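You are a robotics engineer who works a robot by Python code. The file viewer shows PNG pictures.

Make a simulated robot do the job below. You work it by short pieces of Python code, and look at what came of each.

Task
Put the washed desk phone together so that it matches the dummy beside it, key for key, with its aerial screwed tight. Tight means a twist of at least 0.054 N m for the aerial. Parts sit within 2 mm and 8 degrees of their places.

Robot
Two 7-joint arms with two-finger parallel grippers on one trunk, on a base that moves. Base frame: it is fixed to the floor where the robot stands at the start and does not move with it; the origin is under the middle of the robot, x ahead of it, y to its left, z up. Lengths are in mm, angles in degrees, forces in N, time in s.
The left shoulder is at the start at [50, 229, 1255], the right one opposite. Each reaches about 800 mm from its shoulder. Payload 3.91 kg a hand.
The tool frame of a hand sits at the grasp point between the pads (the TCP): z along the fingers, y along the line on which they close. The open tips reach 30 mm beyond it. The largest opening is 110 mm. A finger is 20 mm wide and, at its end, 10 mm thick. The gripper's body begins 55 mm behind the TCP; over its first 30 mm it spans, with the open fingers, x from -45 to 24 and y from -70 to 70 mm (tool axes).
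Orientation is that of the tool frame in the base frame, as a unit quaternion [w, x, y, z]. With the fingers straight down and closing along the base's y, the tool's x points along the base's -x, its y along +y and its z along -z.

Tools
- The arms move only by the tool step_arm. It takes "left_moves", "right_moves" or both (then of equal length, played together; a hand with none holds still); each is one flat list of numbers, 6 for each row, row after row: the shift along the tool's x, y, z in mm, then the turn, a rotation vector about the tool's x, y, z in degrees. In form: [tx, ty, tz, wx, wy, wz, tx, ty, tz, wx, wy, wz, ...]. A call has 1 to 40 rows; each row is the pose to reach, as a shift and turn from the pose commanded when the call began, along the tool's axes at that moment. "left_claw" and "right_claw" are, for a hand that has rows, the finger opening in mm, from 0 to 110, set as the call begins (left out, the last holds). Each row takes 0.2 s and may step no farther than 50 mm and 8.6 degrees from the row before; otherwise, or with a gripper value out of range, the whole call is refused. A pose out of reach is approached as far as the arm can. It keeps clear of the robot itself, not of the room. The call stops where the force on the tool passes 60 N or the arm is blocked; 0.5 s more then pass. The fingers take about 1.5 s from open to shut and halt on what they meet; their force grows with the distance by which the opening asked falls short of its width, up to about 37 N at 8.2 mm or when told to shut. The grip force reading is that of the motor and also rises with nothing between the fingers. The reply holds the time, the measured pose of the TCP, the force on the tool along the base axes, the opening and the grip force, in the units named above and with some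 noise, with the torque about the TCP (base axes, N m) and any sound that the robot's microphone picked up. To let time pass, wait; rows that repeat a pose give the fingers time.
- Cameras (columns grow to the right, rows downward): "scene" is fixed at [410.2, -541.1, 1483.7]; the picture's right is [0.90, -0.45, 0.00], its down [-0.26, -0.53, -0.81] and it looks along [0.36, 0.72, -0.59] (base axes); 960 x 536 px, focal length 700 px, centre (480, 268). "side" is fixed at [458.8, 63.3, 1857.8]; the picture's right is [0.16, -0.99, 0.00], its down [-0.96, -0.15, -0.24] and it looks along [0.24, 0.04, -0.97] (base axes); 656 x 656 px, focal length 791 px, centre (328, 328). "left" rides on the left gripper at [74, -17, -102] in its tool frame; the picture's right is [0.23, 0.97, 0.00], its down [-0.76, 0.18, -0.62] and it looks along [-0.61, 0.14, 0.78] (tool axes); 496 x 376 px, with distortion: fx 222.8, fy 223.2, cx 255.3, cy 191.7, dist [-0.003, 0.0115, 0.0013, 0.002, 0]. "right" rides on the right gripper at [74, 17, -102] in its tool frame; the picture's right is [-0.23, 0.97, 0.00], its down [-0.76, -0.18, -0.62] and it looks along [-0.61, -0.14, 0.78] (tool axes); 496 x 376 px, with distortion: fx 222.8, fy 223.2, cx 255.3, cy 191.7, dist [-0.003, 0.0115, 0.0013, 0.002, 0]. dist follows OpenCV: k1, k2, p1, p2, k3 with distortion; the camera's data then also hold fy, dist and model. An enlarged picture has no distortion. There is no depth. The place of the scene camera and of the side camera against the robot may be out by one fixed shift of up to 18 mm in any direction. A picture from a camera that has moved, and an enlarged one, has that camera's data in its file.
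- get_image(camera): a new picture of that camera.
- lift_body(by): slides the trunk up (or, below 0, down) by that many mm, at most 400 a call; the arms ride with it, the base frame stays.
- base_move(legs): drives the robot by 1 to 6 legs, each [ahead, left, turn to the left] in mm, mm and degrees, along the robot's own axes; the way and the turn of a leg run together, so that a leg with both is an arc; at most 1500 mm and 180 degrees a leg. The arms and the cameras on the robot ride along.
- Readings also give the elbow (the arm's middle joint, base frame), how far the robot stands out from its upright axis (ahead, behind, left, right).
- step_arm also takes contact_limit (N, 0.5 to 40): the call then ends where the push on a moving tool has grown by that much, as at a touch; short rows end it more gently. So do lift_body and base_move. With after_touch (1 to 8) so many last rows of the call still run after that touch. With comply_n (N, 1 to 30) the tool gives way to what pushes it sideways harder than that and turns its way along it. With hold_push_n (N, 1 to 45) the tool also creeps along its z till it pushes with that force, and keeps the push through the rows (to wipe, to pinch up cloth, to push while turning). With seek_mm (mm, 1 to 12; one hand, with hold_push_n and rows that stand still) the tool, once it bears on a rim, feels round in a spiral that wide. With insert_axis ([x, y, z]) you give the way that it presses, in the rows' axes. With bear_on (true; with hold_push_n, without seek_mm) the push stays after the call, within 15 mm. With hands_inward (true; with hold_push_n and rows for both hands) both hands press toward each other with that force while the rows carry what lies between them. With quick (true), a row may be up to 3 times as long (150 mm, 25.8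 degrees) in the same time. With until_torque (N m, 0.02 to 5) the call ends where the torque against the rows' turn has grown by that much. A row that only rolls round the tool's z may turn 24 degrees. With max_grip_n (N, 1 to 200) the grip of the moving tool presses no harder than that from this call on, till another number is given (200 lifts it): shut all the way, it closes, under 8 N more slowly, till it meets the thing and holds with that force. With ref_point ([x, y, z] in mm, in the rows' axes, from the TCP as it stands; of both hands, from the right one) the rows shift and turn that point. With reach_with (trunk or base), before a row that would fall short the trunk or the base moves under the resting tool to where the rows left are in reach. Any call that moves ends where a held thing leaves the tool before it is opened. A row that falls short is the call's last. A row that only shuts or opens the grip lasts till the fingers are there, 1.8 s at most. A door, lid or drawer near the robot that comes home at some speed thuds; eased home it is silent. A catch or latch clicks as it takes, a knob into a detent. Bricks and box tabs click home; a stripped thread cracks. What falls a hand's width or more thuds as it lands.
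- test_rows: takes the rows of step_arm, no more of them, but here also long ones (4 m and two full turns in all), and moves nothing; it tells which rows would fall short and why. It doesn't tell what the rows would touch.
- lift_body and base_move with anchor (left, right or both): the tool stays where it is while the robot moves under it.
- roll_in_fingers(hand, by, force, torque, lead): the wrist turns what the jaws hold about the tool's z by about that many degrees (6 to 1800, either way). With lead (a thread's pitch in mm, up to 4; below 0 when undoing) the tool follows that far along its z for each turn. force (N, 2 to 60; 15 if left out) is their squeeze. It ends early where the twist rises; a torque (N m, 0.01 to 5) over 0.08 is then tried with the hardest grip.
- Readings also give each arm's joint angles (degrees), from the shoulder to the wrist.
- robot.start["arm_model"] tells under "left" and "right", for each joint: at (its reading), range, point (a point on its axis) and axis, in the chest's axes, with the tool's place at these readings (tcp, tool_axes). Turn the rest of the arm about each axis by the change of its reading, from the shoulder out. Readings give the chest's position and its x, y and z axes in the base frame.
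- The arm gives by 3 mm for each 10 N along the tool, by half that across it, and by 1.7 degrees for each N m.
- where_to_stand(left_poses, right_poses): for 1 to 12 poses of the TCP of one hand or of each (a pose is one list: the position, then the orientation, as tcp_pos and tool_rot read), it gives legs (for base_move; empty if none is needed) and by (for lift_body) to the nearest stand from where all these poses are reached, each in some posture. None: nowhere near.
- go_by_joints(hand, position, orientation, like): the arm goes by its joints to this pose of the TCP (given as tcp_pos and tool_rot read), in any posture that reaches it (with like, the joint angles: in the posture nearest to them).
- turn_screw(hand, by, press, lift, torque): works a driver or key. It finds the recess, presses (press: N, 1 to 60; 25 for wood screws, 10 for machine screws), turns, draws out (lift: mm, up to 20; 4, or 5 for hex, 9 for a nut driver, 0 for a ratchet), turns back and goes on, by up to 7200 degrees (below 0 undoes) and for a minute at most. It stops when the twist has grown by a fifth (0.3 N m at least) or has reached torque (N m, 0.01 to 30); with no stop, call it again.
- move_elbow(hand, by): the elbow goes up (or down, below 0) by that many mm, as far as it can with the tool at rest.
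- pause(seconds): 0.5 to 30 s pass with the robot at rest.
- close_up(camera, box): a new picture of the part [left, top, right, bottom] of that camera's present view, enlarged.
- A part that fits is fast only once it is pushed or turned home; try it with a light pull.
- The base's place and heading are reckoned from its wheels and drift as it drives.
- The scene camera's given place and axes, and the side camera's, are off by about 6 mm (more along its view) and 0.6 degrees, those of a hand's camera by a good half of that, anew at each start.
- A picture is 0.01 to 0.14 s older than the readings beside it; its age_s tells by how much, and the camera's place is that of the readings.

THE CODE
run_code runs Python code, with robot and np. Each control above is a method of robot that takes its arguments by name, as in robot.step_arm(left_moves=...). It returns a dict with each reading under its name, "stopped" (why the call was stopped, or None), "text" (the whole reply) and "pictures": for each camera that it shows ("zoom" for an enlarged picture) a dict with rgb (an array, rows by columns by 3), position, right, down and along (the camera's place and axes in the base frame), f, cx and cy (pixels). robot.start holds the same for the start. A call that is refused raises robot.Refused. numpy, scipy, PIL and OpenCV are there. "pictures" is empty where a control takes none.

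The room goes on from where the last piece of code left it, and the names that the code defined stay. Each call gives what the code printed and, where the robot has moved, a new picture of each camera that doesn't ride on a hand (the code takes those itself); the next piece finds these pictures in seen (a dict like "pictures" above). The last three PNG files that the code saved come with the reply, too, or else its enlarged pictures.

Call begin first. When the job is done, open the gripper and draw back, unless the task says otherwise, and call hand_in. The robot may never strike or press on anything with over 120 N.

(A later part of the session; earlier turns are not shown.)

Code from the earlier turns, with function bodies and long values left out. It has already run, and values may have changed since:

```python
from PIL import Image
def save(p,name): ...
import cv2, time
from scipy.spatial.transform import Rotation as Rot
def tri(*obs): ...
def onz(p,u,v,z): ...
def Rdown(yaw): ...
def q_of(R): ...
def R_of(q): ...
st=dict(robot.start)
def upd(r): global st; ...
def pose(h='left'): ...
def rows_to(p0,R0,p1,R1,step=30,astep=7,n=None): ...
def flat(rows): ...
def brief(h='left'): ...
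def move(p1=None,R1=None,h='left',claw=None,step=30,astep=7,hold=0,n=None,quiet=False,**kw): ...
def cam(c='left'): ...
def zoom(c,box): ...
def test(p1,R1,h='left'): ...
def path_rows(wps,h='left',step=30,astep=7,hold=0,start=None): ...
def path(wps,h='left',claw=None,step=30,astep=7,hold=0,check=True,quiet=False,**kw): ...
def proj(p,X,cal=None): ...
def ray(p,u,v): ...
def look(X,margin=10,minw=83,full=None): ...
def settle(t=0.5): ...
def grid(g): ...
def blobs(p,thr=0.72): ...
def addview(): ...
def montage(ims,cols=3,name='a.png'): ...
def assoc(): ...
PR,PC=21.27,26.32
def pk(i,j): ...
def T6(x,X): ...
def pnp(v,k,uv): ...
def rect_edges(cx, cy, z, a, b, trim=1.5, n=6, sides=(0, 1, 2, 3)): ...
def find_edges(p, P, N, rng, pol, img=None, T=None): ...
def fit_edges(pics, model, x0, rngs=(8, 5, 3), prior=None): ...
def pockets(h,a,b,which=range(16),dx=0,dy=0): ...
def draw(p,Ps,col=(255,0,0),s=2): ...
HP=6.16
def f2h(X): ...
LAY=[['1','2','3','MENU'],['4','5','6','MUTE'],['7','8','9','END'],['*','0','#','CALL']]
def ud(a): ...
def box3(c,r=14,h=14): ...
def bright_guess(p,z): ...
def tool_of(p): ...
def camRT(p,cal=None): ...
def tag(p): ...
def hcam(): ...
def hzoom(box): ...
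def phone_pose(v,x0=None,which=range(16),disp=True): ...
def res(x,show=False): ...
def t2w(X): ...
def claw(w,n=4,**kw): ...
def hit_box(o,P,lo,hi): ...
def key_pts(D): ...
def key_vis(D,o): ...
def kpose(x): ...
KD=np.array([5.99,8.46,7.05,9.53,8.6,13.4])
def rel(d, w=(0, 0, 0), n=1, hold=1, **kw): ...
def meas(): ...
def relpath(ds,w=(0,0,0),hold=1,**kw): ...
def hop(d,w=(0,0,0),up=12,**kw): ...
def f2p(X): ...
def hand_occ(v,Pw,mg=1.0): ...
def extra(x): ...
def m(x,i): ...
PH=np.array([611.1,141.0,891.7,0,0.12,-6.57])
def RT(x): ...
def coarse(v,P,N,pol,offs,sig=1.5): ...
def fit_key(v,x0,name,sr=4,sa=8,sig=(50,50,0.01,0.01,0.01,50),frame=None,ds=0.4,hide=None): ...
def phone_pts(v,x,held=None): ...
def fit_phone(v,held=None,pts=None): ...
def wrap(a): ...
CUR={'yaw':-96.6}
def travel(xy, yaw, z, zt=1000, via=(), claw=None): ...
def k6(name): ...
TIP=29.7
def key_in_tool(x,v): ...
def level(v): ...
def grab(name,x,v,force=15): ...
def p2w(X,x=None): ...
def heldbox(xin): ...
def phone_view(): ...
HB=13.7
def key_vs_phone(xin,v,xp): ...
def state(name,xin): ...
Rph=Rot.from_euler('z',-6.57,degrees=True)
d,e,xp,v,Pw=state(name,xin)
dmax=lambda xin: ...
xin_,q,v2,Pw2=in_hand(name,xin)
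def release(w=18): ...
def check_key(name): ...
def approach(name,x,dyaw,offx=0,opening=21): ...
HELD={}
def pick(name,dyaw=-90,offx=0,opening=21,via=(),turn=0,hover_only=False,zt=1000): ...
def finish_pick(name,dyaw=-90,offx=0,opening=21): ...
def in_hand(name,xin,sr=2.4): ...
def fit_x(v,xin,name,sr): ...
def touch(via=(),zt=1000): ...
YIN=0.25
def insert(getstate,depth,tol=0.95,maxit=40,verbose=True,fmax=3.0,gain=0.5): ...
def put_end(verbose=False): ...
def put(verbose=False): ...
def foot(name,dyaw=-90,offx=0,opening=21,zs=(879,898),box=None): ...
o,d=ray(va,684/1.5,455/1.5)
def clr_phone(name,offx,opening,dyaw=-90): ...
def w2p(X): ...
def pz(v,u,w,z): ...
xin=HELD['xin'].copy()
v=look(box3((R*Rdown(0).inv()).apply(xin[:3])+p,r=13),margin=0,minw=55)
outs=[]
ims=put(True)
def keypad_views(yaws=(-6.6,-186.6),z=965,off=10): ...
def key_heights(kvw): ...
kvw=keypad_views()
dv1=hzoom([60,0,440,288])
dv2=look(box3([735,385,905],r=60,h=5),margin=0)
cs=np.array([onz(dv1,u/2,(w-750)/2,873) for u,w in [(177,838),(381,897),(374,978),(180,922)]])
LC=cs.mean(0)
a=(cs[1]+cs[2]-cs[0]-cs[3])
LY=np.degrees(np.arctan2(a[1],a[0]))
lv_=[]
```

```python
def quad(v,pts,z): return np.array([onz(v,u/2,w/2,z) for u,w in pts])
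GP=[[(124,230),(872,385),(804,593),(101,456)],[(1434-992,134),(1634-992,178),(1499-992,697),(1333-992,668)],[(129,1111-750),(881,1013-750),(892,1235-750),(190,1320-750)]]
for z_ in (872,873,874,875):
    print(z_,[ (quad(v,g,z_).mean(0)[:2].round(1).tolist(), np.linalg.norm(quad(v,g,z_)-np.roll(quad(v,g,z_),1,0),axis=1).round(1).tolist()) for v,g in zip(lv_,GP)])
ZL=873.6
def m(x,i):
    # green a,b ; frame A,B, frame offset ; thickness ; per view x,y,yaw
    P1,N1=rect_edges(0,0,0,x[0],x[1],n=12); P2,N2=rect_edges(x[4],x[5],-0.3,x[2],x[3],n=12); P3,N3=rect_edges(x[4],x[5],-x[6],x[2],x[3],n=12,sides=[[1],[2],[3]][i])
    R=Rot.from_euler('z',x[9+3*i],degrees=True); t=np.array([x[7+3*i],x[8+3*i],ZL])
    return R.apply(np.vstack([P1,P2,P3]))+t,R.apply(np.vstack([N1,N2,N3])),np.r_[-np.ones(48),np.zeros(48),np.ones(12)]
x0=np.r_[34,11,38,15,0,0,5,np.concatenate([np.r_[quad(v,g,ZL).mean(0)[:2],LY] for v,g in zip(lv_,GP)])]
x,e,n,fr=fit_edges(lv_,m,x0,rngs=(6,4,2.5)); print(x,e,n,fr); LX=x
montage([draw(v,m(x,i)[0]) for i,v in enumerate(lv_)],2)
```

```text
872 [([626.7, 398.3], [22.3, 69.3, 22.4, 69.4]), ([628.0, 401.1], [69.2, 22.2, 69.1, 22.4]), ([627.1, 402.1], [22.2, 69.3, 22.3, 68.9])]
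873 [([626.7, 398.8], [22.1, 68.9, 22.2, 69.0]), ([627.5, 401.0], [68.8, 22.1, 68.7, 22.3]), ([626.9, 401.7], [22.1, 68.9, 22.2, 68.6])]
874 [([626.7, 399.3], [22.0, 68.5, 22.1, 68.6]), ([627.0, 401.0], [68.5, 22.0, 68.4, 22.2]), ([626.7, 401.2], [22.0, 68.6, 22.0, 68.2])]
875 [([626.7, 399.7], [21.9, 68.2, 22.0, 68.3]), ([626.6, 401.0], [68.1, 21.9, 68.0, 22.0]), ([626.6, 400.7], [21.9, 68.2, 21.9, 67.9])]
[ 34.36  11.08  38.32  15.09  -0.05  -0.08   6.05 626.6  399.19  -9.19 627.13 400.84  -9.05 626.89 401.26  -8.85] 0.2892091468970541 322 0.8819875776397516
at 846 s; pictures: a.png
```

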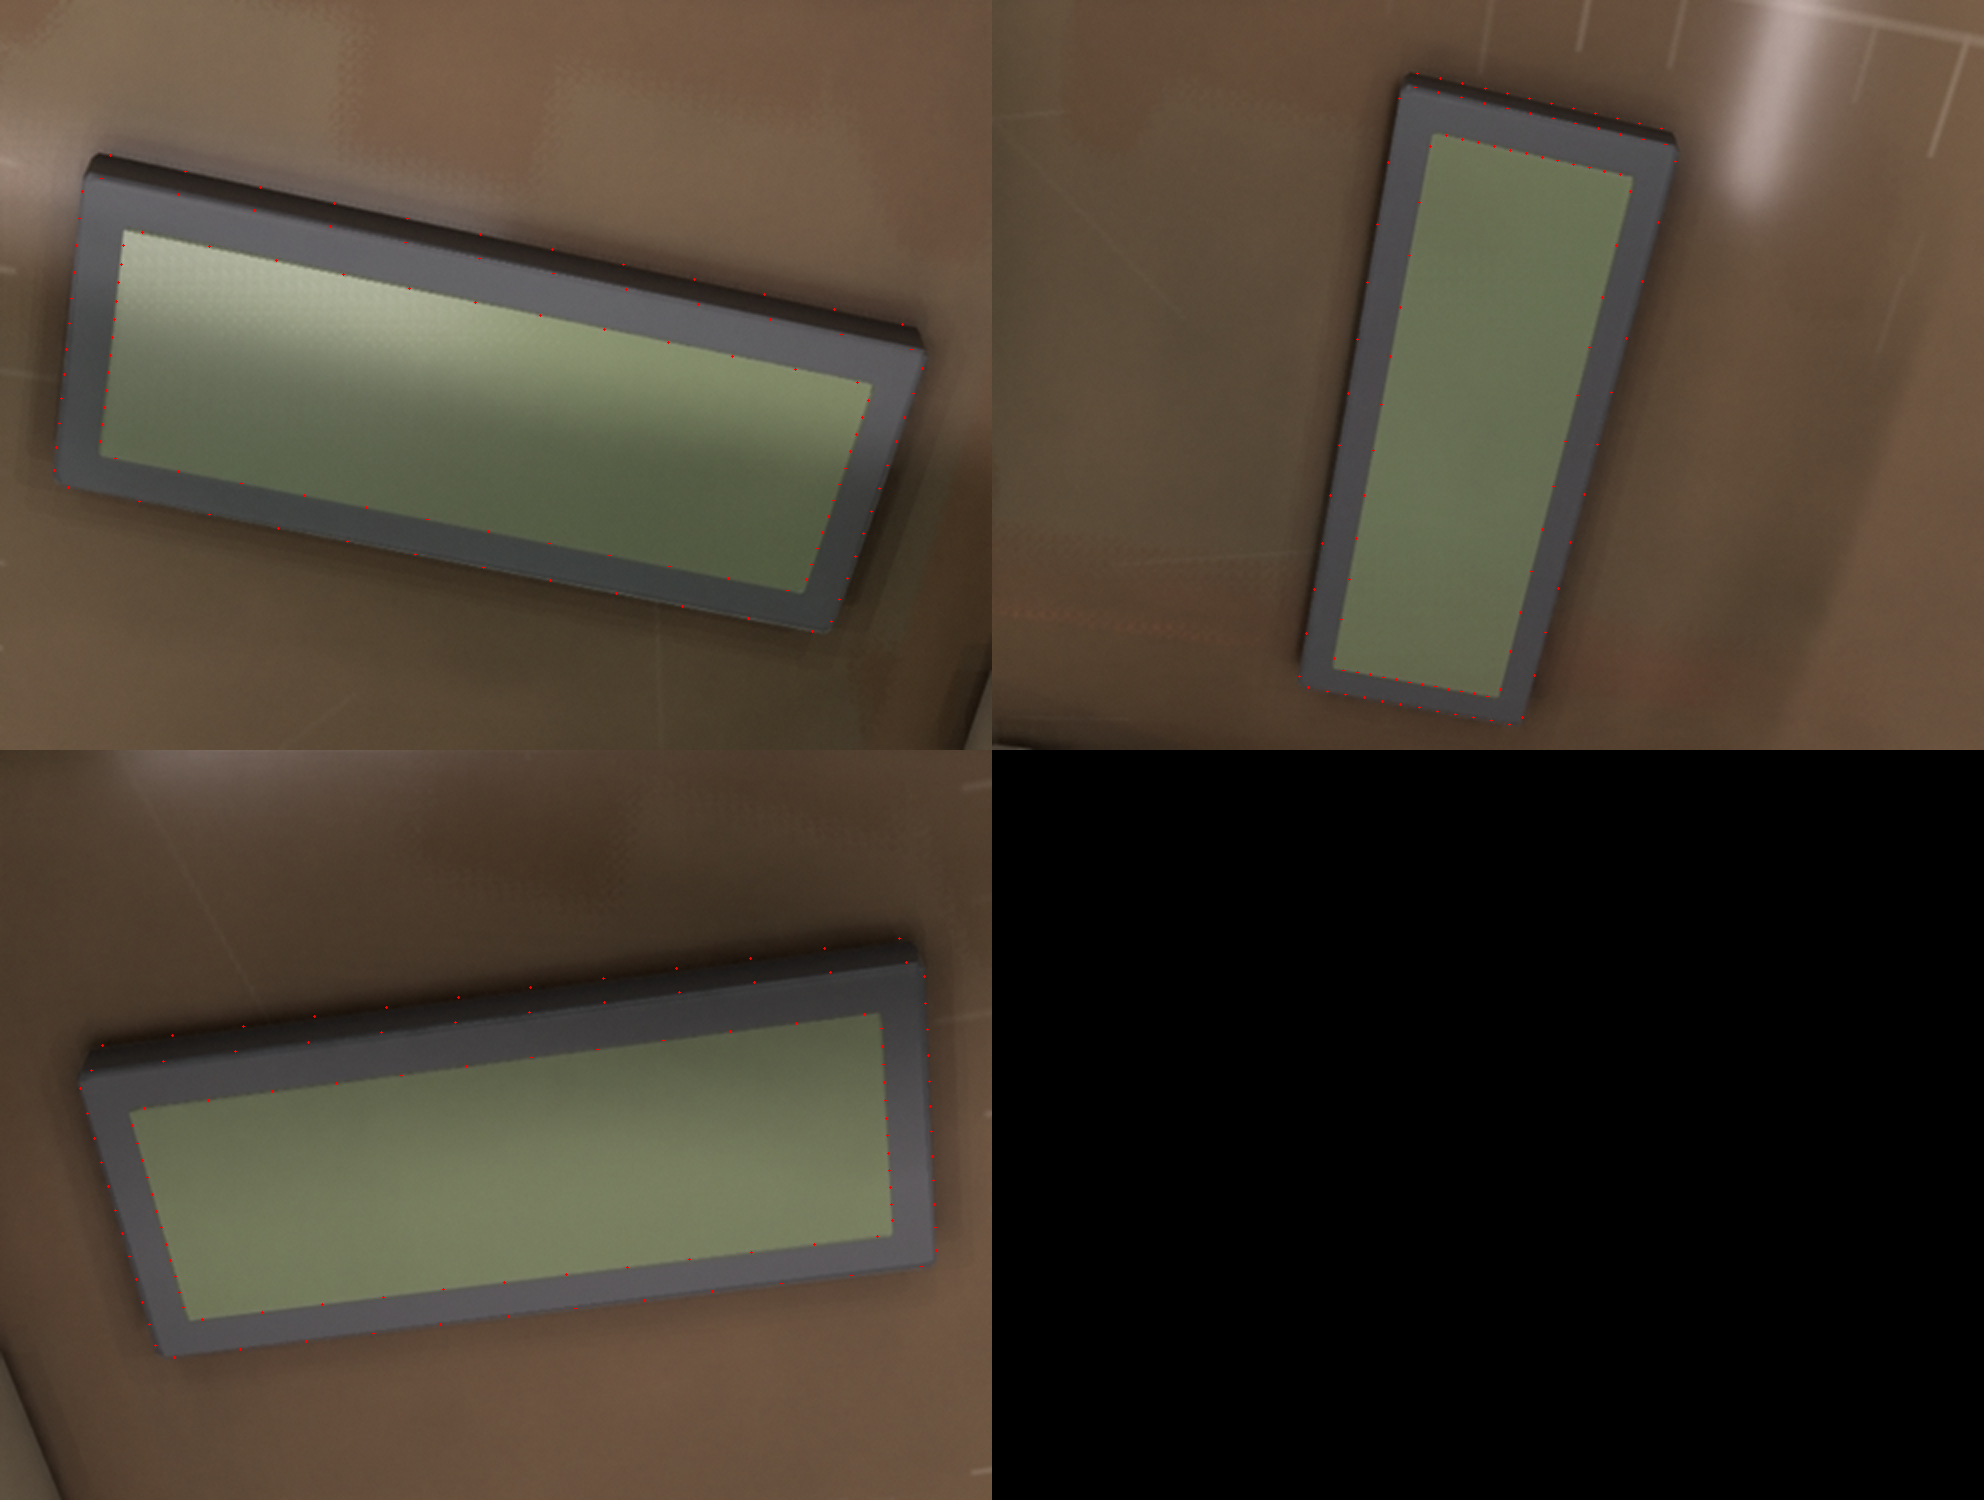

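```python
def fit_model(v,x0,P,N,pol,sig,frame=None,sr=0,sa=0,ds=0.5,vis=None,rngs=(5,3.5,2.5),mg=0.6):
    Rf,tf=frame or (Rot.identity(),np.zeros(3)); x0=np.array(x0,float); pol=np.broadcast_to(pol,(len(P),))
    def W(x,s_=slice(None)):
        R,t=RT(x); return Rf.apply(R.apply(P[s_])+t)+tf,(Rf*R).apply(N[s_]),pol[s_]
    def visible(x):
        s_=~hand_occ(v,W(x)[0],mg)
        if vis is not None:
            R,t=RT(x); s_&=vis(R.inv().apply(Rf.inv().apply(camRT(v)[1]-tf)-t))
        return s_
    x=x0; sc=None
    if sr:
        s_=visible(x); C=[x0+[a,b,0,0,0,c_] for a in np.arange(-sr,sr+.01,ds) for b in np.arange(-sr,sr+.01,ds) for c_ in np.arange(-sa,sa+.01,1.)]
        k,sc=coarse(v,*W(x,s_),(W(c_,s_)[0] for c_ in C),sig=1.5); x=C[k]
    s_=visible(x)
    x,e,n,fr=fit_edges([v],lambda y,i:W(y,s_),x,rngs=rngs,prior=lambda y:0.3*(y-x0)/np.array(sig))
    return x,dict(e=round(e,2),n=n,fr=round(fr,2),sc=sc and round(float(sc),2)),W(x,s_)[0]
LP,LN=rect_edges(0,0,0,34.32,11.06,n=16,trim=1); LT=5.8
def lcd_box(x,frame=None):
    Rf,tf=frame or (Rot.identity(),np.zeros(3)); R,t=RT(x)
    return Rf.apply(R.apply([[a,b,0] for a in(-40,40) for b in(-17,17)])+t)+tf
xl=np.array([626.9,400.5,ZL,0,0,-9.0]); OV=3.0
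travel(xl,-9,935,zt=975,claw=40); move(np.r_[xl[:2],920],Rdown(-9),hold=3)
for h in (8,3,0,0,0,0,0):
    v=look(lcd_box(xl),margin=0); xl,q,Pw=fit_model(v,np.r_[xl[:2],ZL,0,0,xl[5]],LP,LN,-1,(9,9,2,.1,.1,9),sr=2.5,sa=1)
    p,R=pose(); err=xl[:3]+[0,0,TIP-OV+h]-p-ud(xl[5]+90)*YIN; ew=(Rdown(xl[5])*R.inv()).as_rotvec(degrees=True); print(xl,q,err,ew)
    assert q['fr']>0.8
    if h==0 and abs(err[2])<0.5 and np.abs(err[:2]).max()<1.2 and np.abs(ew).max()<0.6: break
    r=rel(err*[.7,.7,.9],ew*(np.abs(ew)>.25),n=max(1,int(abs(err[2])/2.5)),hold=2,contact_limit=4); assert not r['stopped']
Rf,tf=level(v); R,t=RT(xl); lin=np.r_[Rf.inv().apply(t-tf),(Rf.inv()*R).as_euler('ZYX',degrees=True)[::-1]]
claw(0,n=6,max_grip_n=18); rel([0,0,30],n=6,hold=2); print(brief(),lin)
def lcd_in_hand(lin,sr=1.5):
    p,R=pose(); v=look(lcd_box(lin,(R*Rdown(0).inv(),p)),margin=0)
    x,q,Pw=fit_model(v,lin,LP,LN,-1,(5,5,2,1,1,5),frame=level(v),sr=sr,sa=1); return x,q,v,Pw
lin,q,v,Pw=lcd_in_hand(lin); print(lin,q); Image.fromarray(draw(v,Pw)).save('a.png')
```

```text
t=851.4 left p=[627.  399.9 918.7] yaw=-9.2 z=[-0.002, 0.004, -1.0] F=[-0.5, -0.3, -0.5] w=39.6 gf=0.0 stop=None
[627.17 400.91 873.16  -0.     0.08  -9.01] {'e': 0.05, 'n': 70, 'fr': 1.0, 'sc': 0.81} [  0.14   0.77 -10.84] [-0.24 -0.1   0.17]
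[627.48 399.48 874.33  -0.01   0.03  -9.04] {'e': 0.05, 'n': 70, 'fr': 1.0, 'sc': 0.75} [-0.16 -0.47 -5.87] [-0.23  0.02  0.14]
[626.94 400.17 875.27   0.     0.06  -9.02] {'e': 0.06, 'n': 70, 'fr': 1.0, 'sc': 0.58} [ 0.01 -0.17 -3.53] [-0.24 -0.1   0.15]
[627.3  400.33 875.21   0.     0.06  -9.03] {'e': 0.05, 'n': 70, 'fr': 1.0, 'sc': 0.62} [ 0.76 -0.31 -0.89] [-0.24 -0.1   0.15]
[627.33 399.14 874.84   0.     0.06  -9.05] {'e': 0.05, 'n': 70, 'fr': 1.0, 'sc': 0.73} [-0.11  0.09  0.54] [-0.24 -0.1   0.13]
[626.06 399.13 873.97   0.     0.05  -9.02] {'e': 0.05, 'n': 70, 'fr': 1.0, 'sc': 0.81} [-0.08  0.19 -0.43] [-0.24 -0.1   0.16]
t=859.9 left p=[626.8 399.  932.4] yaw=-9.2 z=[-0.002, 0.004, -1.0] F=[0.3, 0.3, -0.8] w=29.2 gf=17.5 stop=None [ -0.04   0.32 -27.13  -0.23  -0.09   0.16]
[ -0.03   0.21 -26.98  -0.85  -0.08   0.23] {'e': 0.04, 'n': 70, 'fr': 1.0, 'sc': 0.83}
at 860 s; pictures: scene, side, a.png
```

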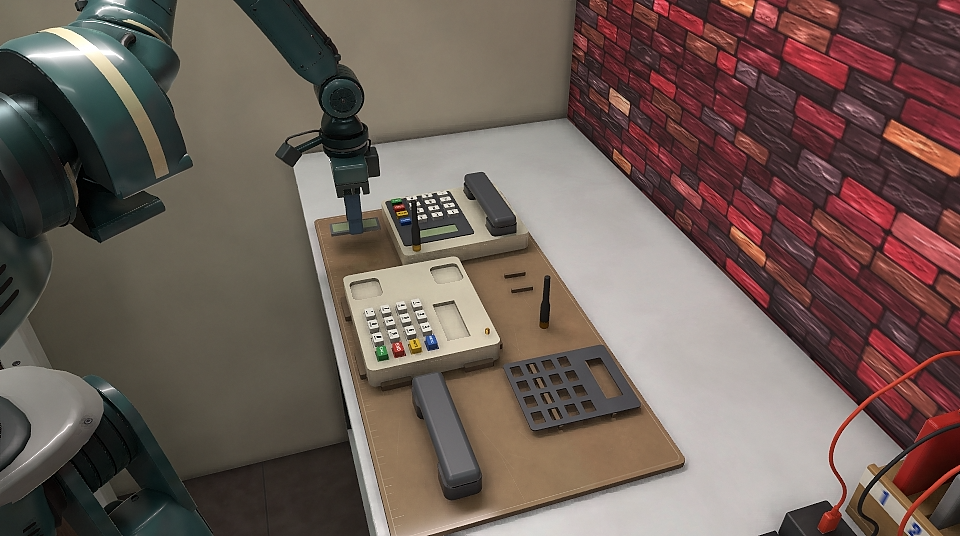

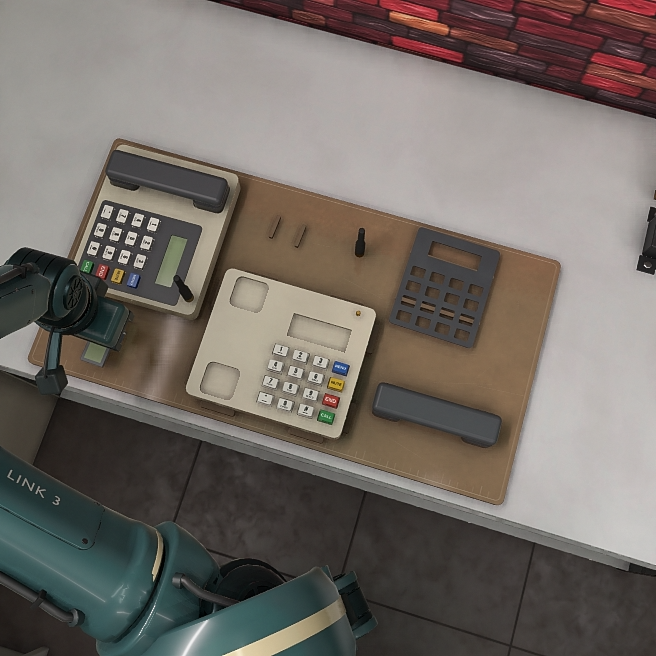

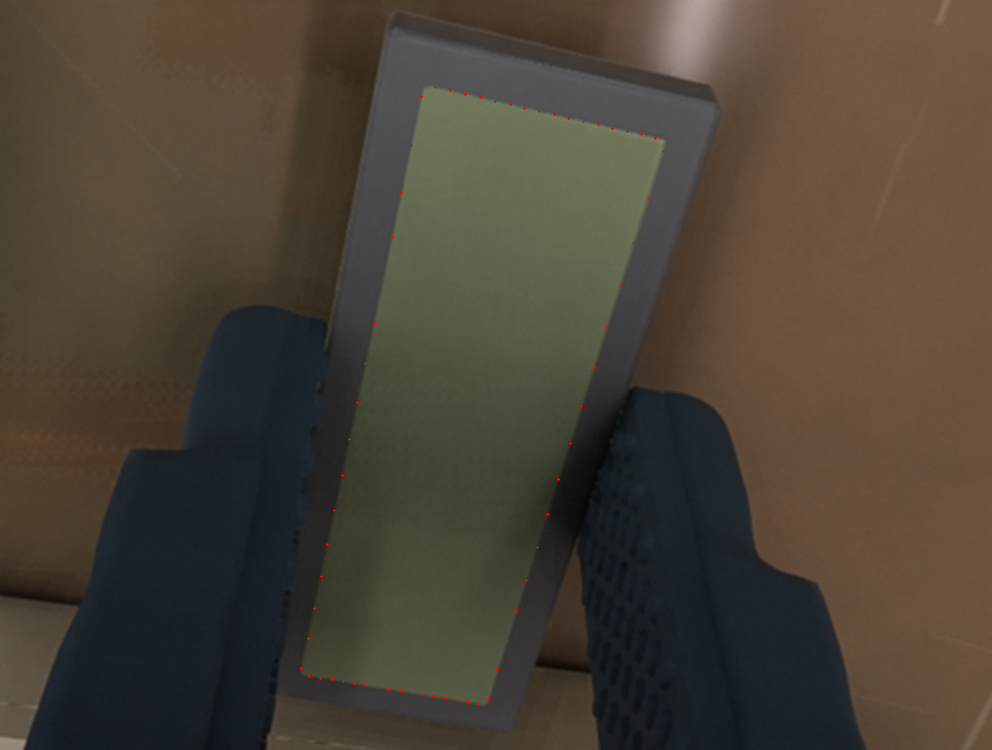

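```python
travel([630,200],-96.6,1020,zt=1020,via=[(610,310)]); print(st['left_joint angles'])
upd(robot.move_elbow(hand='left',by=-80)); print(st['left_joint angles'],st['left_elbow'])
travel(p2w([69,0,0]),-96.57,898+27+LT+14,zt=1020)
lin,q,v,Pw=lcd_in_hand(lin); print(lin,q)
def lcd_state():
    v=hzoom([100,0,440,258]); xp,q,Pw=fit_phone(v,([-40,-16.5,25],[40,16.5,34])); assert q['fr']>0.75 and q['n']>50,q
    Rf,tf=level(v); R,t=RT(lin); Rp,tp_=RT(xp)
    b=Rp.inv().apply(Rf.apply(R.apply([0,0,-LT])+t)+tf-tp_); e=(Rp.inv()*Rf*R*Rot.from_euler('z',90,degrees=True)).as_euler('ZYX',degrees=True)[::-1]
    HELD['q']=q
    return b-[69,0,HP],e,xp,v,Pw
for h in (8,4,3.5):
    d,e,xp,v,Pw=lcd_state(); print(d,e,xp,HELD['q']); r=rel(Rph.apply([-d[0]*.8,-d[1]*.8,h-d[2]]),Rph.apply(-e*(np.abs(e)>0.25)),n=3,hold=2,contact_limit=4)
d,e,xp,v,Pw=lcd_state(); print(d,e,xp,HELD['q'])
lin_,q,v2,Pw2=lcd_in_hand(lin); print(lin_,q)
montage([draw(v,Pw),draw(v2,Pw2)],2)
```

```text
Traceback (most recent call last):
  File "code63", line 2, in <module>
    travel([630,200],-96.6,1020,zt=1020,via=[(610,310)]); print(st['left_joint angles'])
    ~~~~~~^^^^^^^^^^^^^^^^^^^^^^^^^^^^^^^^^^^^^^^^^^^^^^
  File "code28", line 65, in travel
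    path(wps[i:i+20],quiet=True,step=45,astep=8.4,claw=claw if i==0 else None); CUR['yaw']=y0+(yaw-y0)*min(n,i+20)/n
    ~~~~^^^^^^^^^^^^^^^^^^^^^^^^^^^^^^^^^^^^^^^^^^^^^^^^^^^^^^^^^^^^^^^^^^^^^^
  File "code9", line 18, in path
    if 'every row is in reach' not in t: raise RuntimeError(t)
                                         ^^^^^^^^^^^^^^^^^^^^^
RuntimeError: left hand would fall short: row 2, 3, 4, 5, 6, 7, 8, 9, 10 (row 2: joint 2, 5 at its end (1 is at the shoulder); short by 17.0 mm and 7.0 degrees; another posture of the arm reaches the last pose; with reach_with the robot looks for a place from which the rows are in reach)
at 861 s; pictures: scene, side
```

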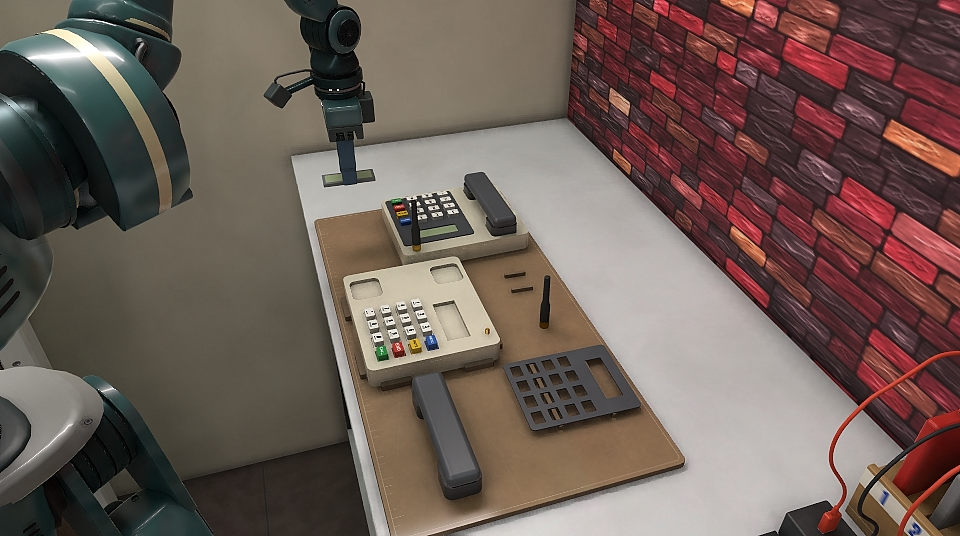

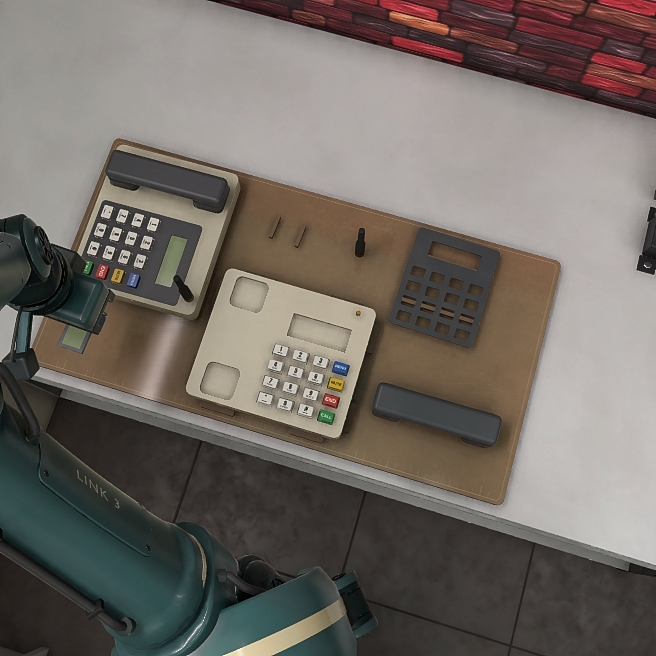

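```python
print(st['left_joint angles'],st['left_elbow'],brief())
for wps in ([([680,400,1035],Rdown(-20)),([740,330,1035],Rdown(-50)),([730,220,1035],Rdown(-80)),([680,135,1020],Rdown(-96.6))],
            [([627,399,965],Rdown(-9)),([615,310,965],Rdown(-50)),([630,200,975],Rdown(-96.6))]):
    print(robot.test_rows(left_moves=flat(path_rows(wps)))['text'])
```

```text
[19.6, 146.7, -106.0, 113.6, 159.6, -31.4, -35.8] [476.2, 312.5, 1456.4] t=861.2 left p=[ 625.4  397.9 1019.9] yaw=-9.2 z=[-0.004, 0.0, -1.0] F=[0.0, 1.2, 0.2] w=29.2 gf=17.5 stop=None
every row is in reach
every row is in reach
at 861 s; pictures: scene, side
```

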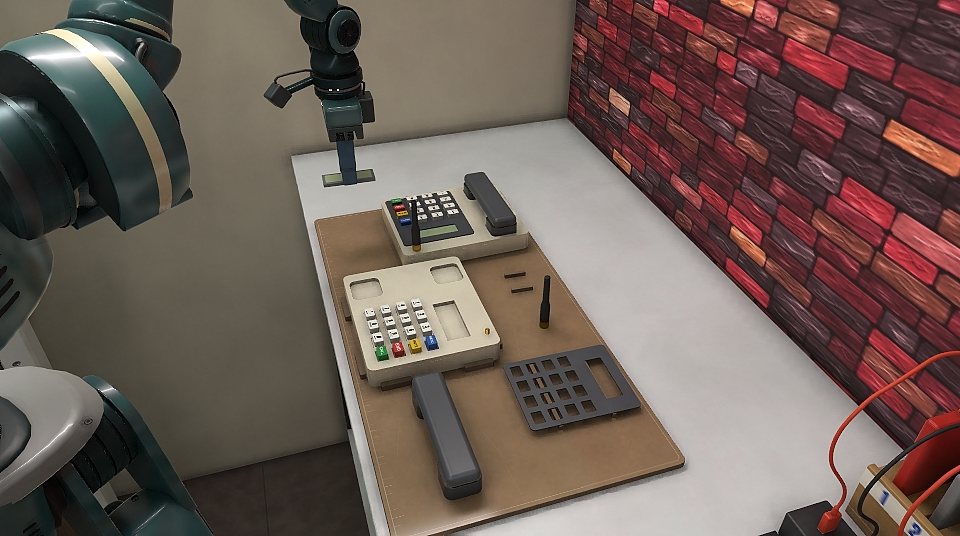

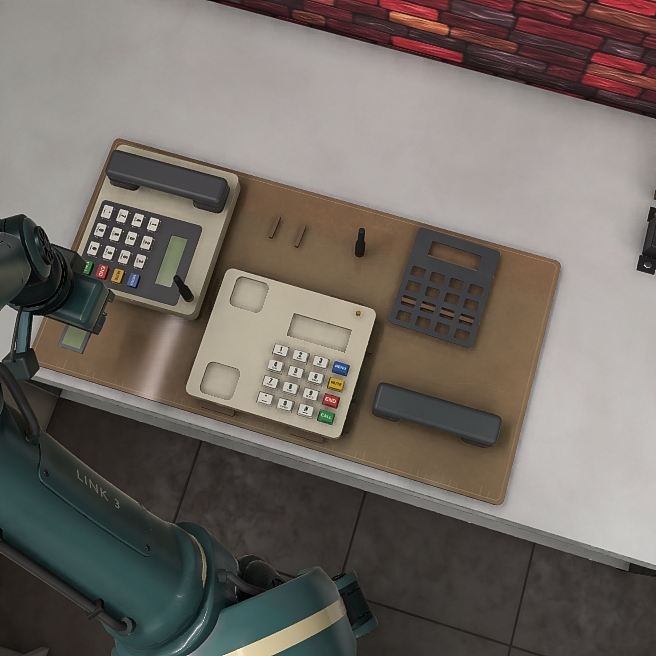

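```python
path([([640,400,1040],Rdown(-12))],hold=1)
path([([690,400,1040],Rdown(-20)),([745,330,1040],Rdown(-50)),([730,220,1035],Rdown(-80))],step=25); CUR['yaw']=-80; print(st['left_joint angles'],st['left_elbow'])
upd(robot.move_elbow(hand='left',by=-float(np.clip(st['left_elbow'][2]-1290,5,130)))); print(st['left_joint angles'],st['left_elbow'])
travel(p2w([69,0,0]),-96.57,898+27+LT+14,zt=1020)
lin,q,v,Pw=lcd_in_hand(lin); print(lin,q)
def lcd_state():
    v=hzoom([100,0,440,258]); xp,q,Pw=fit_phone(v,([-40,-16.5,25],[40,16.5,34])); assert q['fr']>0.75 and q['n']>50,q
    Rf,tf=level(v); R,t=RT(lin); Rp,tp_=RT(xp)
    b=Rp.inv().apply(Rf.apply(R.apply([0,0,-LT])+t)+tf-tp_); e=(Rp.inv()*Rf*R*Rot.from_euler('z',90,degrees=True)).as_euler('ZYX',degrees=True)[::-1]
    HELD['q']=q
    return b-[69,0,HP],e,xp,v,Pw
for h in (8,4,3.5):
    d,e,xp,v,Pw=lcd_state(); print(d,e,xp,HELD['q']); r=rel(Rph.apply([-d[0]*.8,-d[1]*.8,h-d[2]]),Rph.apply(-e*(np.abs(e)>0.25)),n=3,hold=2,contact_limit=4)
d,e,xp,v,Pw=lcd_state(); print(d,e,xp,HELD['q'])
lin_,q,v2,Pw2=lcd_in_hand(lin); print(lin_,q)
montage([draw(v,Pw),draw(v2,Pw2)],2)
```

```text
Traceback (most recent call last):
  File "code65", line 2, in <module>
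    path([([640,400,1040],Rdown(-12))],hold=1)
    ~~~~^^^^^^^^^^^^^^^^^^^^^^^^^^^^^^^^^^^^^^
  File "code9", line 18, in path
    if 'every row is in reach' not in t: raise RuntimeError(t)
                                         ^^^^^^^^^^^^^^^^^^^^^
RuntimeError: left hand would fall short: row 1, 2 (row 1: joint 2, 5 at its end (1 is at the shoulder); short by 13.0 mm and 1.0 degrees; another posture of the arm reaches the last pose; with reach_with the robot looks for a place from which the rows are in reach)
at 861 s; pictures: scene, side
```

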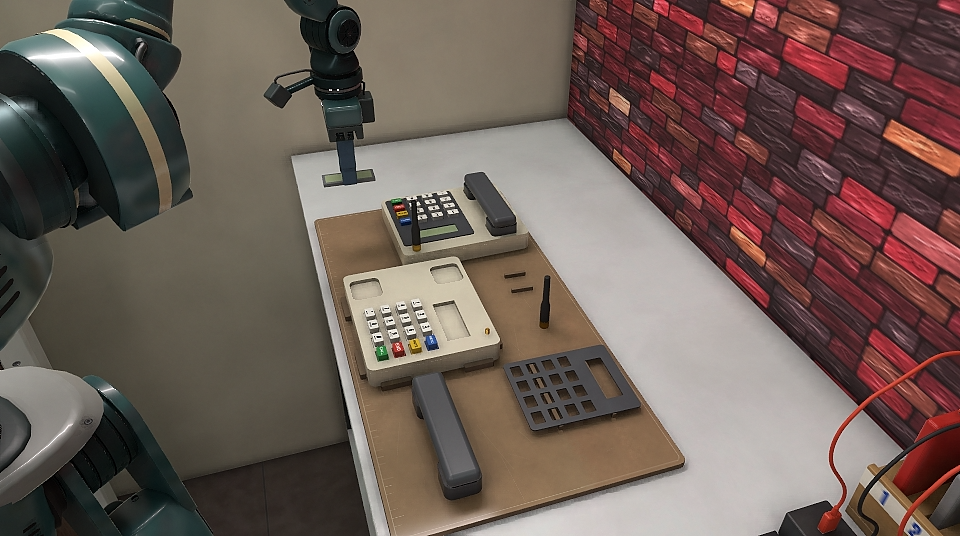

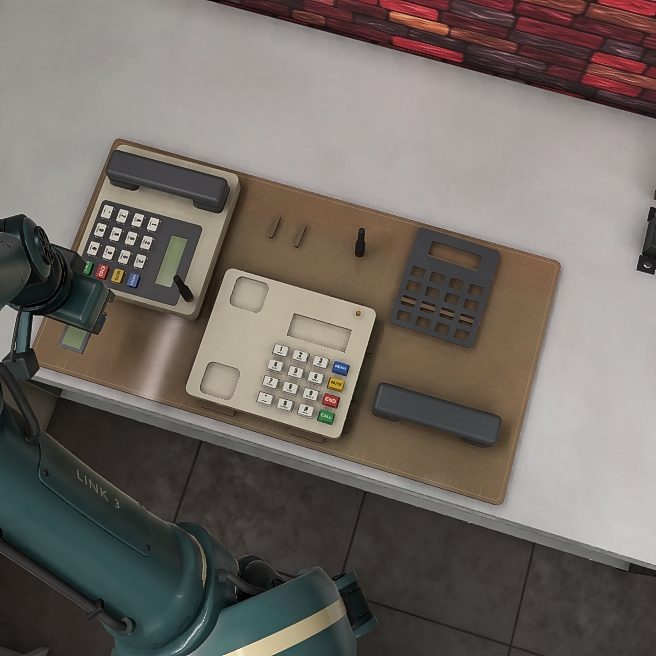

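```python
path([([680,400,1035],Rdown(-20)),([740,330,1035],Rdown(-50)),([730,220,1035],Rdown(-80))]); CUR['yaw']=-80; print(st['left_joint angles'],st['left_elbow'])
upd(robot.move_elbow(hand='left',by=-float(np.clip(st['left_elbow'][2]-1290,5,130)))); print(st['left_joint angles'],st['left_elbow'])
travel(p2w([69,0,0]),-96.57,898+27+LT+14,zt=1020)
lin,q,v,Pw=lcd_in_hand(lin); print(lin,q)
def lcd_state():
    v=hzoom([100,0,440,258]); xp,q,Pw=fit_phone(v,([-40,-16.5,25],[40,16.5,34])); assert q['fr']>0.75 and q['n']>50,q
    Rf,tf=level(v); R,t=RT(lin); Rp,tp_=RT(xp)
    b=Rp.inv().apply(Rf.apply(R.apply([0,0,-LT])+t)+tf-tp_); e=(Rp.inv()*Rf*R*Rot.from_euler('z',90,degrees=True)).as_euler('ZYX',degrees=True)[::-1]
    HELD['q']=q
    return b-[69,0,HP],e,xp,v,Pw
for h in (8,4,3.5):
    d,e,xp,v,Pw=lcd_state(); print(d,e,xp,HELD['q']); r=rel(Rph.apply([-d[0]*.8,-d[1]*.8,h-d[2]]),Rph.apply(-e*(np.abs(e)>0.25)),n=3,hold=2,contact_limit=4)
d,e,xp,v,Pw=lcd_state(); print(d,e,xp,HELD['q'])
lin_,q,v2,Pw2=lcd_in_hand(lin); print(lin_,q)
montage([draw(v,Pw),draw(v2,Pw2)],2)
```

```text
t=863.9 left p=[ 732.1  222.2 1034.1] yaw=-80.0 z=[0.0, -0.003, -1.0] F=[-0.1, -0.3, 0.1] w=29.2 gf=17.7 stop=None
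[22.2, 135.1, -68.4, 111.1, 127.0, -47.6, -50.0] [524.8, 325.3, 1418.8]
[67.8, 126.6, -81.4, 111.3, 98.7, -76.5, -35.8] [505.4, 408.9, 1290.1]
[  0.01   0.17 -27.15  -0.66  -0.23   0.2 ] {'e': 0.06, 'n': 70, 'fr': 1.0, 'sc': 0.77}
Traceback (most recent call last):
  File "code66", line 13, in <module>
    d,e,xp,v,Pw=lcd_state(); print(d,e,xp,HELD['q']); r=rel(Rph.apply([-d[0]*.8,-d[1]*.8,h-d[2]]),Rph.apply(-e*(np.abs(e)>0.25)),n=3,hold=2,contact_limit=4)
                ~~~~~~~~~^^
  File "code66", line 7, in lcd_state
    v=hzoom([100,0,440,258]); xp,q,Pw=fit_phone(v,([-40,-16.5,25],[40,16.5,34])); assert q['fr']>0.75 and q['n']>50,q
                                                                                         ^^^^^^^^^^^^^^^^^^^^^^^^^^
AssertionError: {'e': 0.04, 'n': 40, 'fr': 1.0}
at 868 s; pictures: scene, side, 1613_zoom.png, 1614_zoom.png
```

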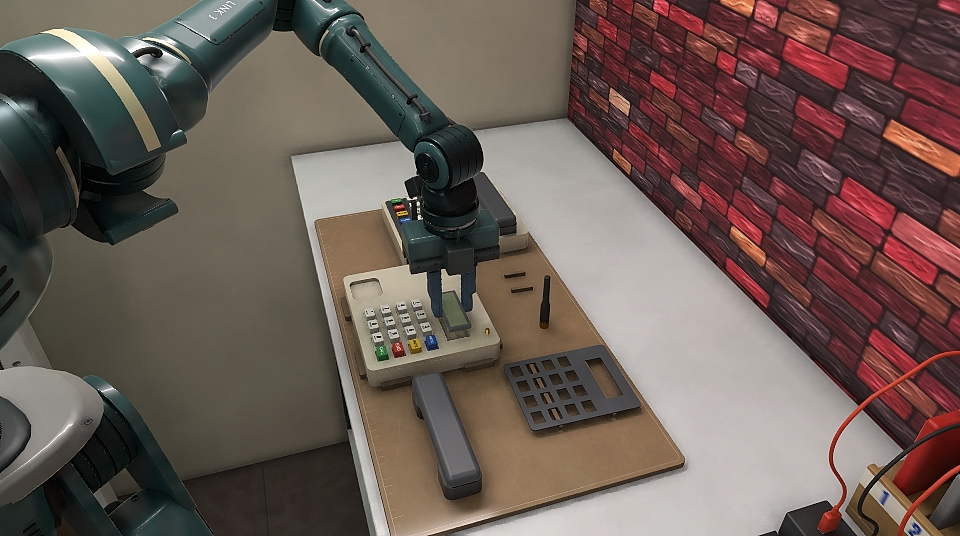

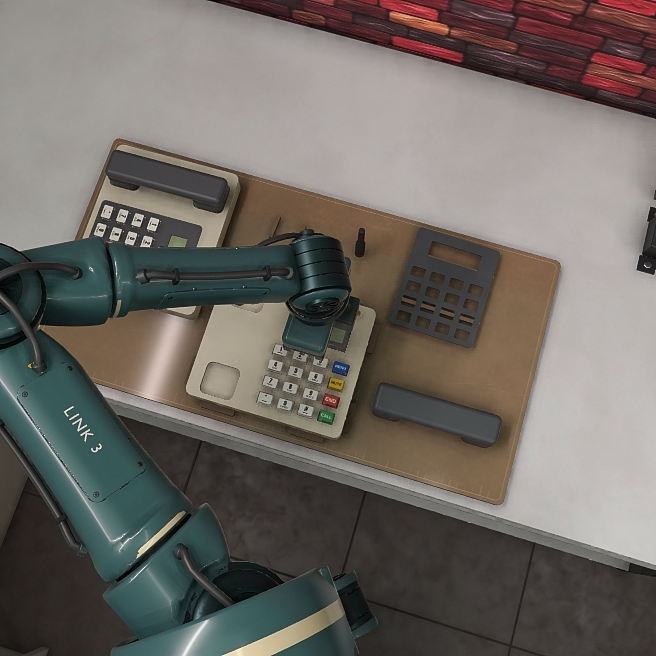

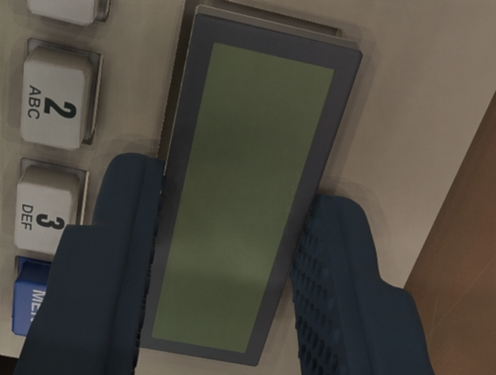

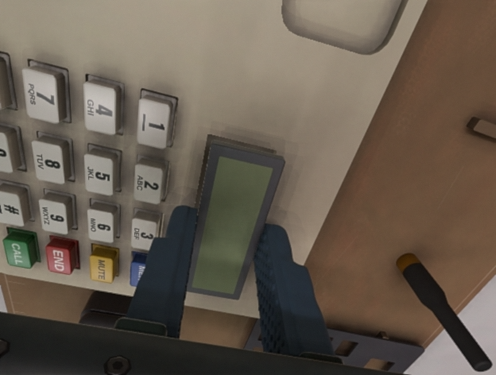

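```python
def lcd_state():
    v=hzoom([0,0,400,303]); xp,q,Pw=fit_phone(v,([-39,-15.8,25],[39,16.2,34])); assert q['fr']>0.75 and q['n']>40,q
    Rf,tf=level(v); R,t=RT(lin); Rp,tp_=RT(xp)
    b=Rp.inv().apply(Rf.apply(R.apply([0,0,-LT])+t)+tf-tp_); e=(Rp.inv()*Rf*R*Rot.from_euler('z',90,degrees=True)).as_euler('ZYX',degrees=True)[::-1]
    HELD['q']=q
    return b-[69,0,HP],e,xp,v,Pw
for h in (8,4,3.5):
    d,e,xp,v,Pw=lcd_state(); print(d,e,xp,HELD['q']); r=rel(Rph.apply([-d[0]*.7,-d[1]*.7,h-d[2]]),Rph.apply(-e*(np.abs(e)>0.25)),n=3,hold=2,contact_limit=4)
d,e,xp,v,Pw=lcd_state(); print(d,e,xp,HELD['q'])
lin_,q,v2,Pw2=lcd_in_hand(lin); print(lin_,q)
montage([draw(v,Pw),draw(v2,np.vstack([Pw2,p2w(rect_edges(69,0,HP,15.55,38.8,n=20)[0],xp)]))],2)
```

```text
[ 1.63  1.85 11.5 ] [-0.2   0.01  0.24] [611.11 141.84 891.8    0.14   0.89  -6.53] {'e': 0.03, 'n': 62, 'fr': 1.0}
[-0.33 -0.12  8.14] [-0.19  0.14  0.23] [610.56 141.46 893.68   0.11   0.77  -6.52] {'e': 0.04, 'n': 69, 'fr': 1.0}
[-0.04  0.09  3.86] [-0.15  0.59  0.24] [609.79 140.96 893.51   0.03   0.32  -6.52] {'e': 0.04, 'n': 67, 'fr': 1.0}
[-0.19  0.07  3.94] [-0.34 -0.08  0.23] [609.76 140.86 893.84  -0.05   0.67  -6.52] {'e': 0.03, 'n': 67, 'fr': 1.0}
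[ -0.02   0.17 -27.09  -0.68  -0.19   0.2 ] {'e': 0.07, 'n': 70, 'fr': 1.0, 'sc': 0.79}
at 872 s; pictures: scene, side, a.png
```

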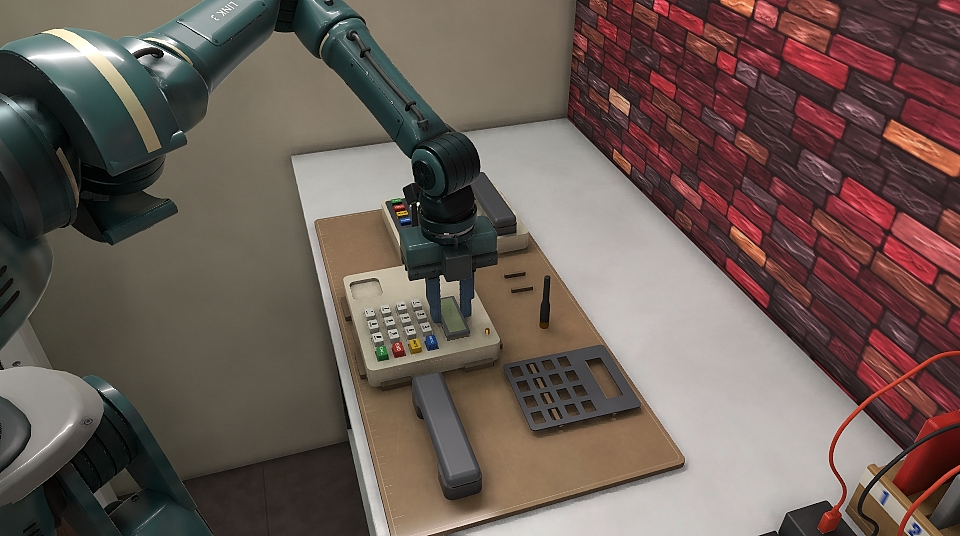

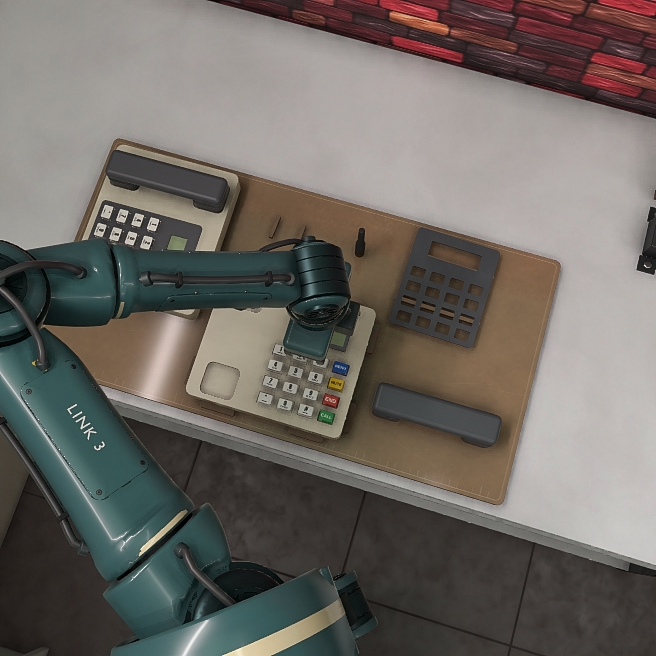

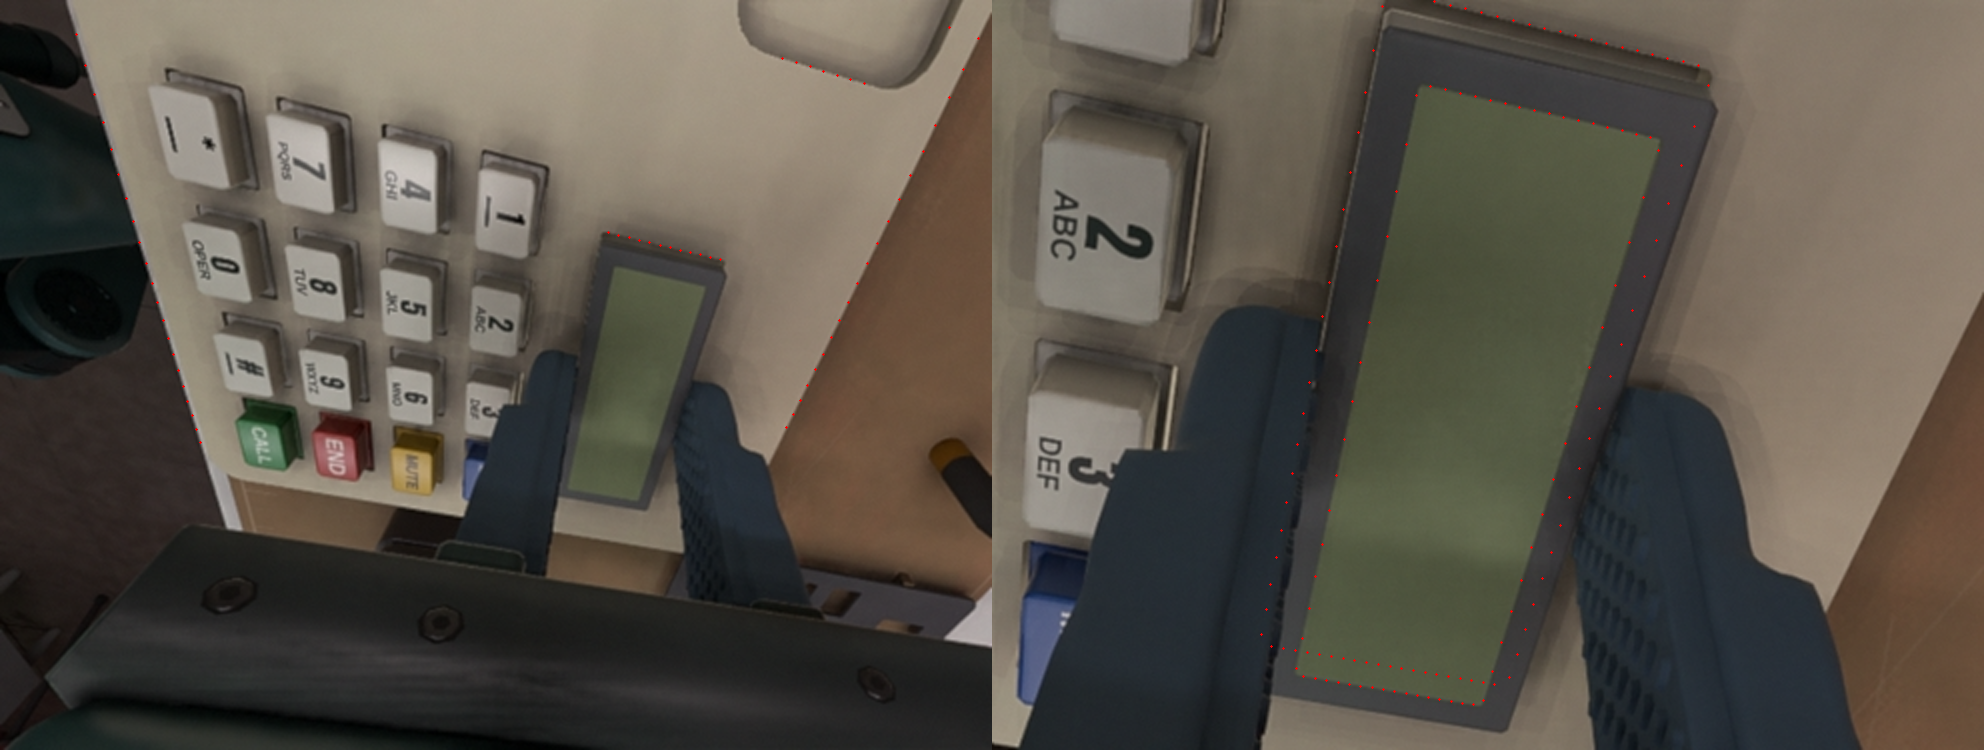

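```python
def fit_phone(v,held=None,pts=None):
    P,N,pol=(pts or phone_pts)(v,PH,held)
    def W(x): R,t=RT(x); return R.apply(P)+t,R.apply(N),pol
    C=[PH+[a,b,c_,0,0,0] for a in np.arange(-2.5,2.6,.5) for b in np.arange(-2.5,2.6,.5) for c_ in(-1.5,0,1.5)]
    P0,N0,_=W(PH); k,sc=coarse(v,P0,N0,pol,(P0+(c_-PH)[:3] for c_ in C))
    def prior(y):
        d=(y-PH); return np.r_[d[:3]*0.08,np.repeat(d[3:5]*1.5,12),d[5]*0.8]
    x,e,n,fr=fit_edges([v],lambda y,i:W(y),C[k],rngs=(4,2.5),prior=prior)
    return x,dict(e=round(e,2),n=n-22,fr=round(fr,2)),W(x)[0]
d,e,xp,v,Pw=lcd_state(); print(d,e,xp,HELD['q'])
ok,d,v,Pw=insert(lcd_state,2.4); print(ok,brief())
lin_,q,v2,Pw2=lcd_in_hand(lin); print(lin_,q)
zz=zoom('scene',[410,280,510,360]); montage([draw(v2,Pw2),zz['rgb']],2)
```

```text
[0.33 0.02 3.55] [-0.41  0.4   0.29] [609.34 141.03 893.65  -0.03   0.17  -6.58] {'e': 0.08, 'n': 67, 'fr': 1.0}
  0 d=[0.33 0.02 3.55] e=[-0.41  0.4   0.29] F=[ 0.3 -0.4 -0.5]
  1 d=[0.34 0.02 1.54] e=[-0.42  0.58  0.28] F=[-0.4  0.6 -0.2]
  2 d=[0.24 0.05 0.58] e=[-0.41  0.59  0.27] F=[-0.6 -0.2  0.3]
  3 d=[-0.01  0.01 -0.79] e=[-0.36  0.52  0.23] F=[-0.4 -1.   0. ]
  4 d=[ 0.01  0.05 -1.87] e=[-0.42  0.63  0.21] F=[-0.1  0.4 -0.7]
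True t=875.8 left p=[678.1 132.9 930.2] yaw=-96.5 z=[-0.002, -0.004, -1.0] F=[-0.1, 0.4, -0.7] w=29.2 gf=17.7 stop=None
[ -0.     0.17 -27.11  -0.65  -0.21   0.2 ] {'e': 0.08, 'n': 70, 'fr': 1.0, 'sc': 0.78}
at 876 s; pictures: scene, side, a.png
```

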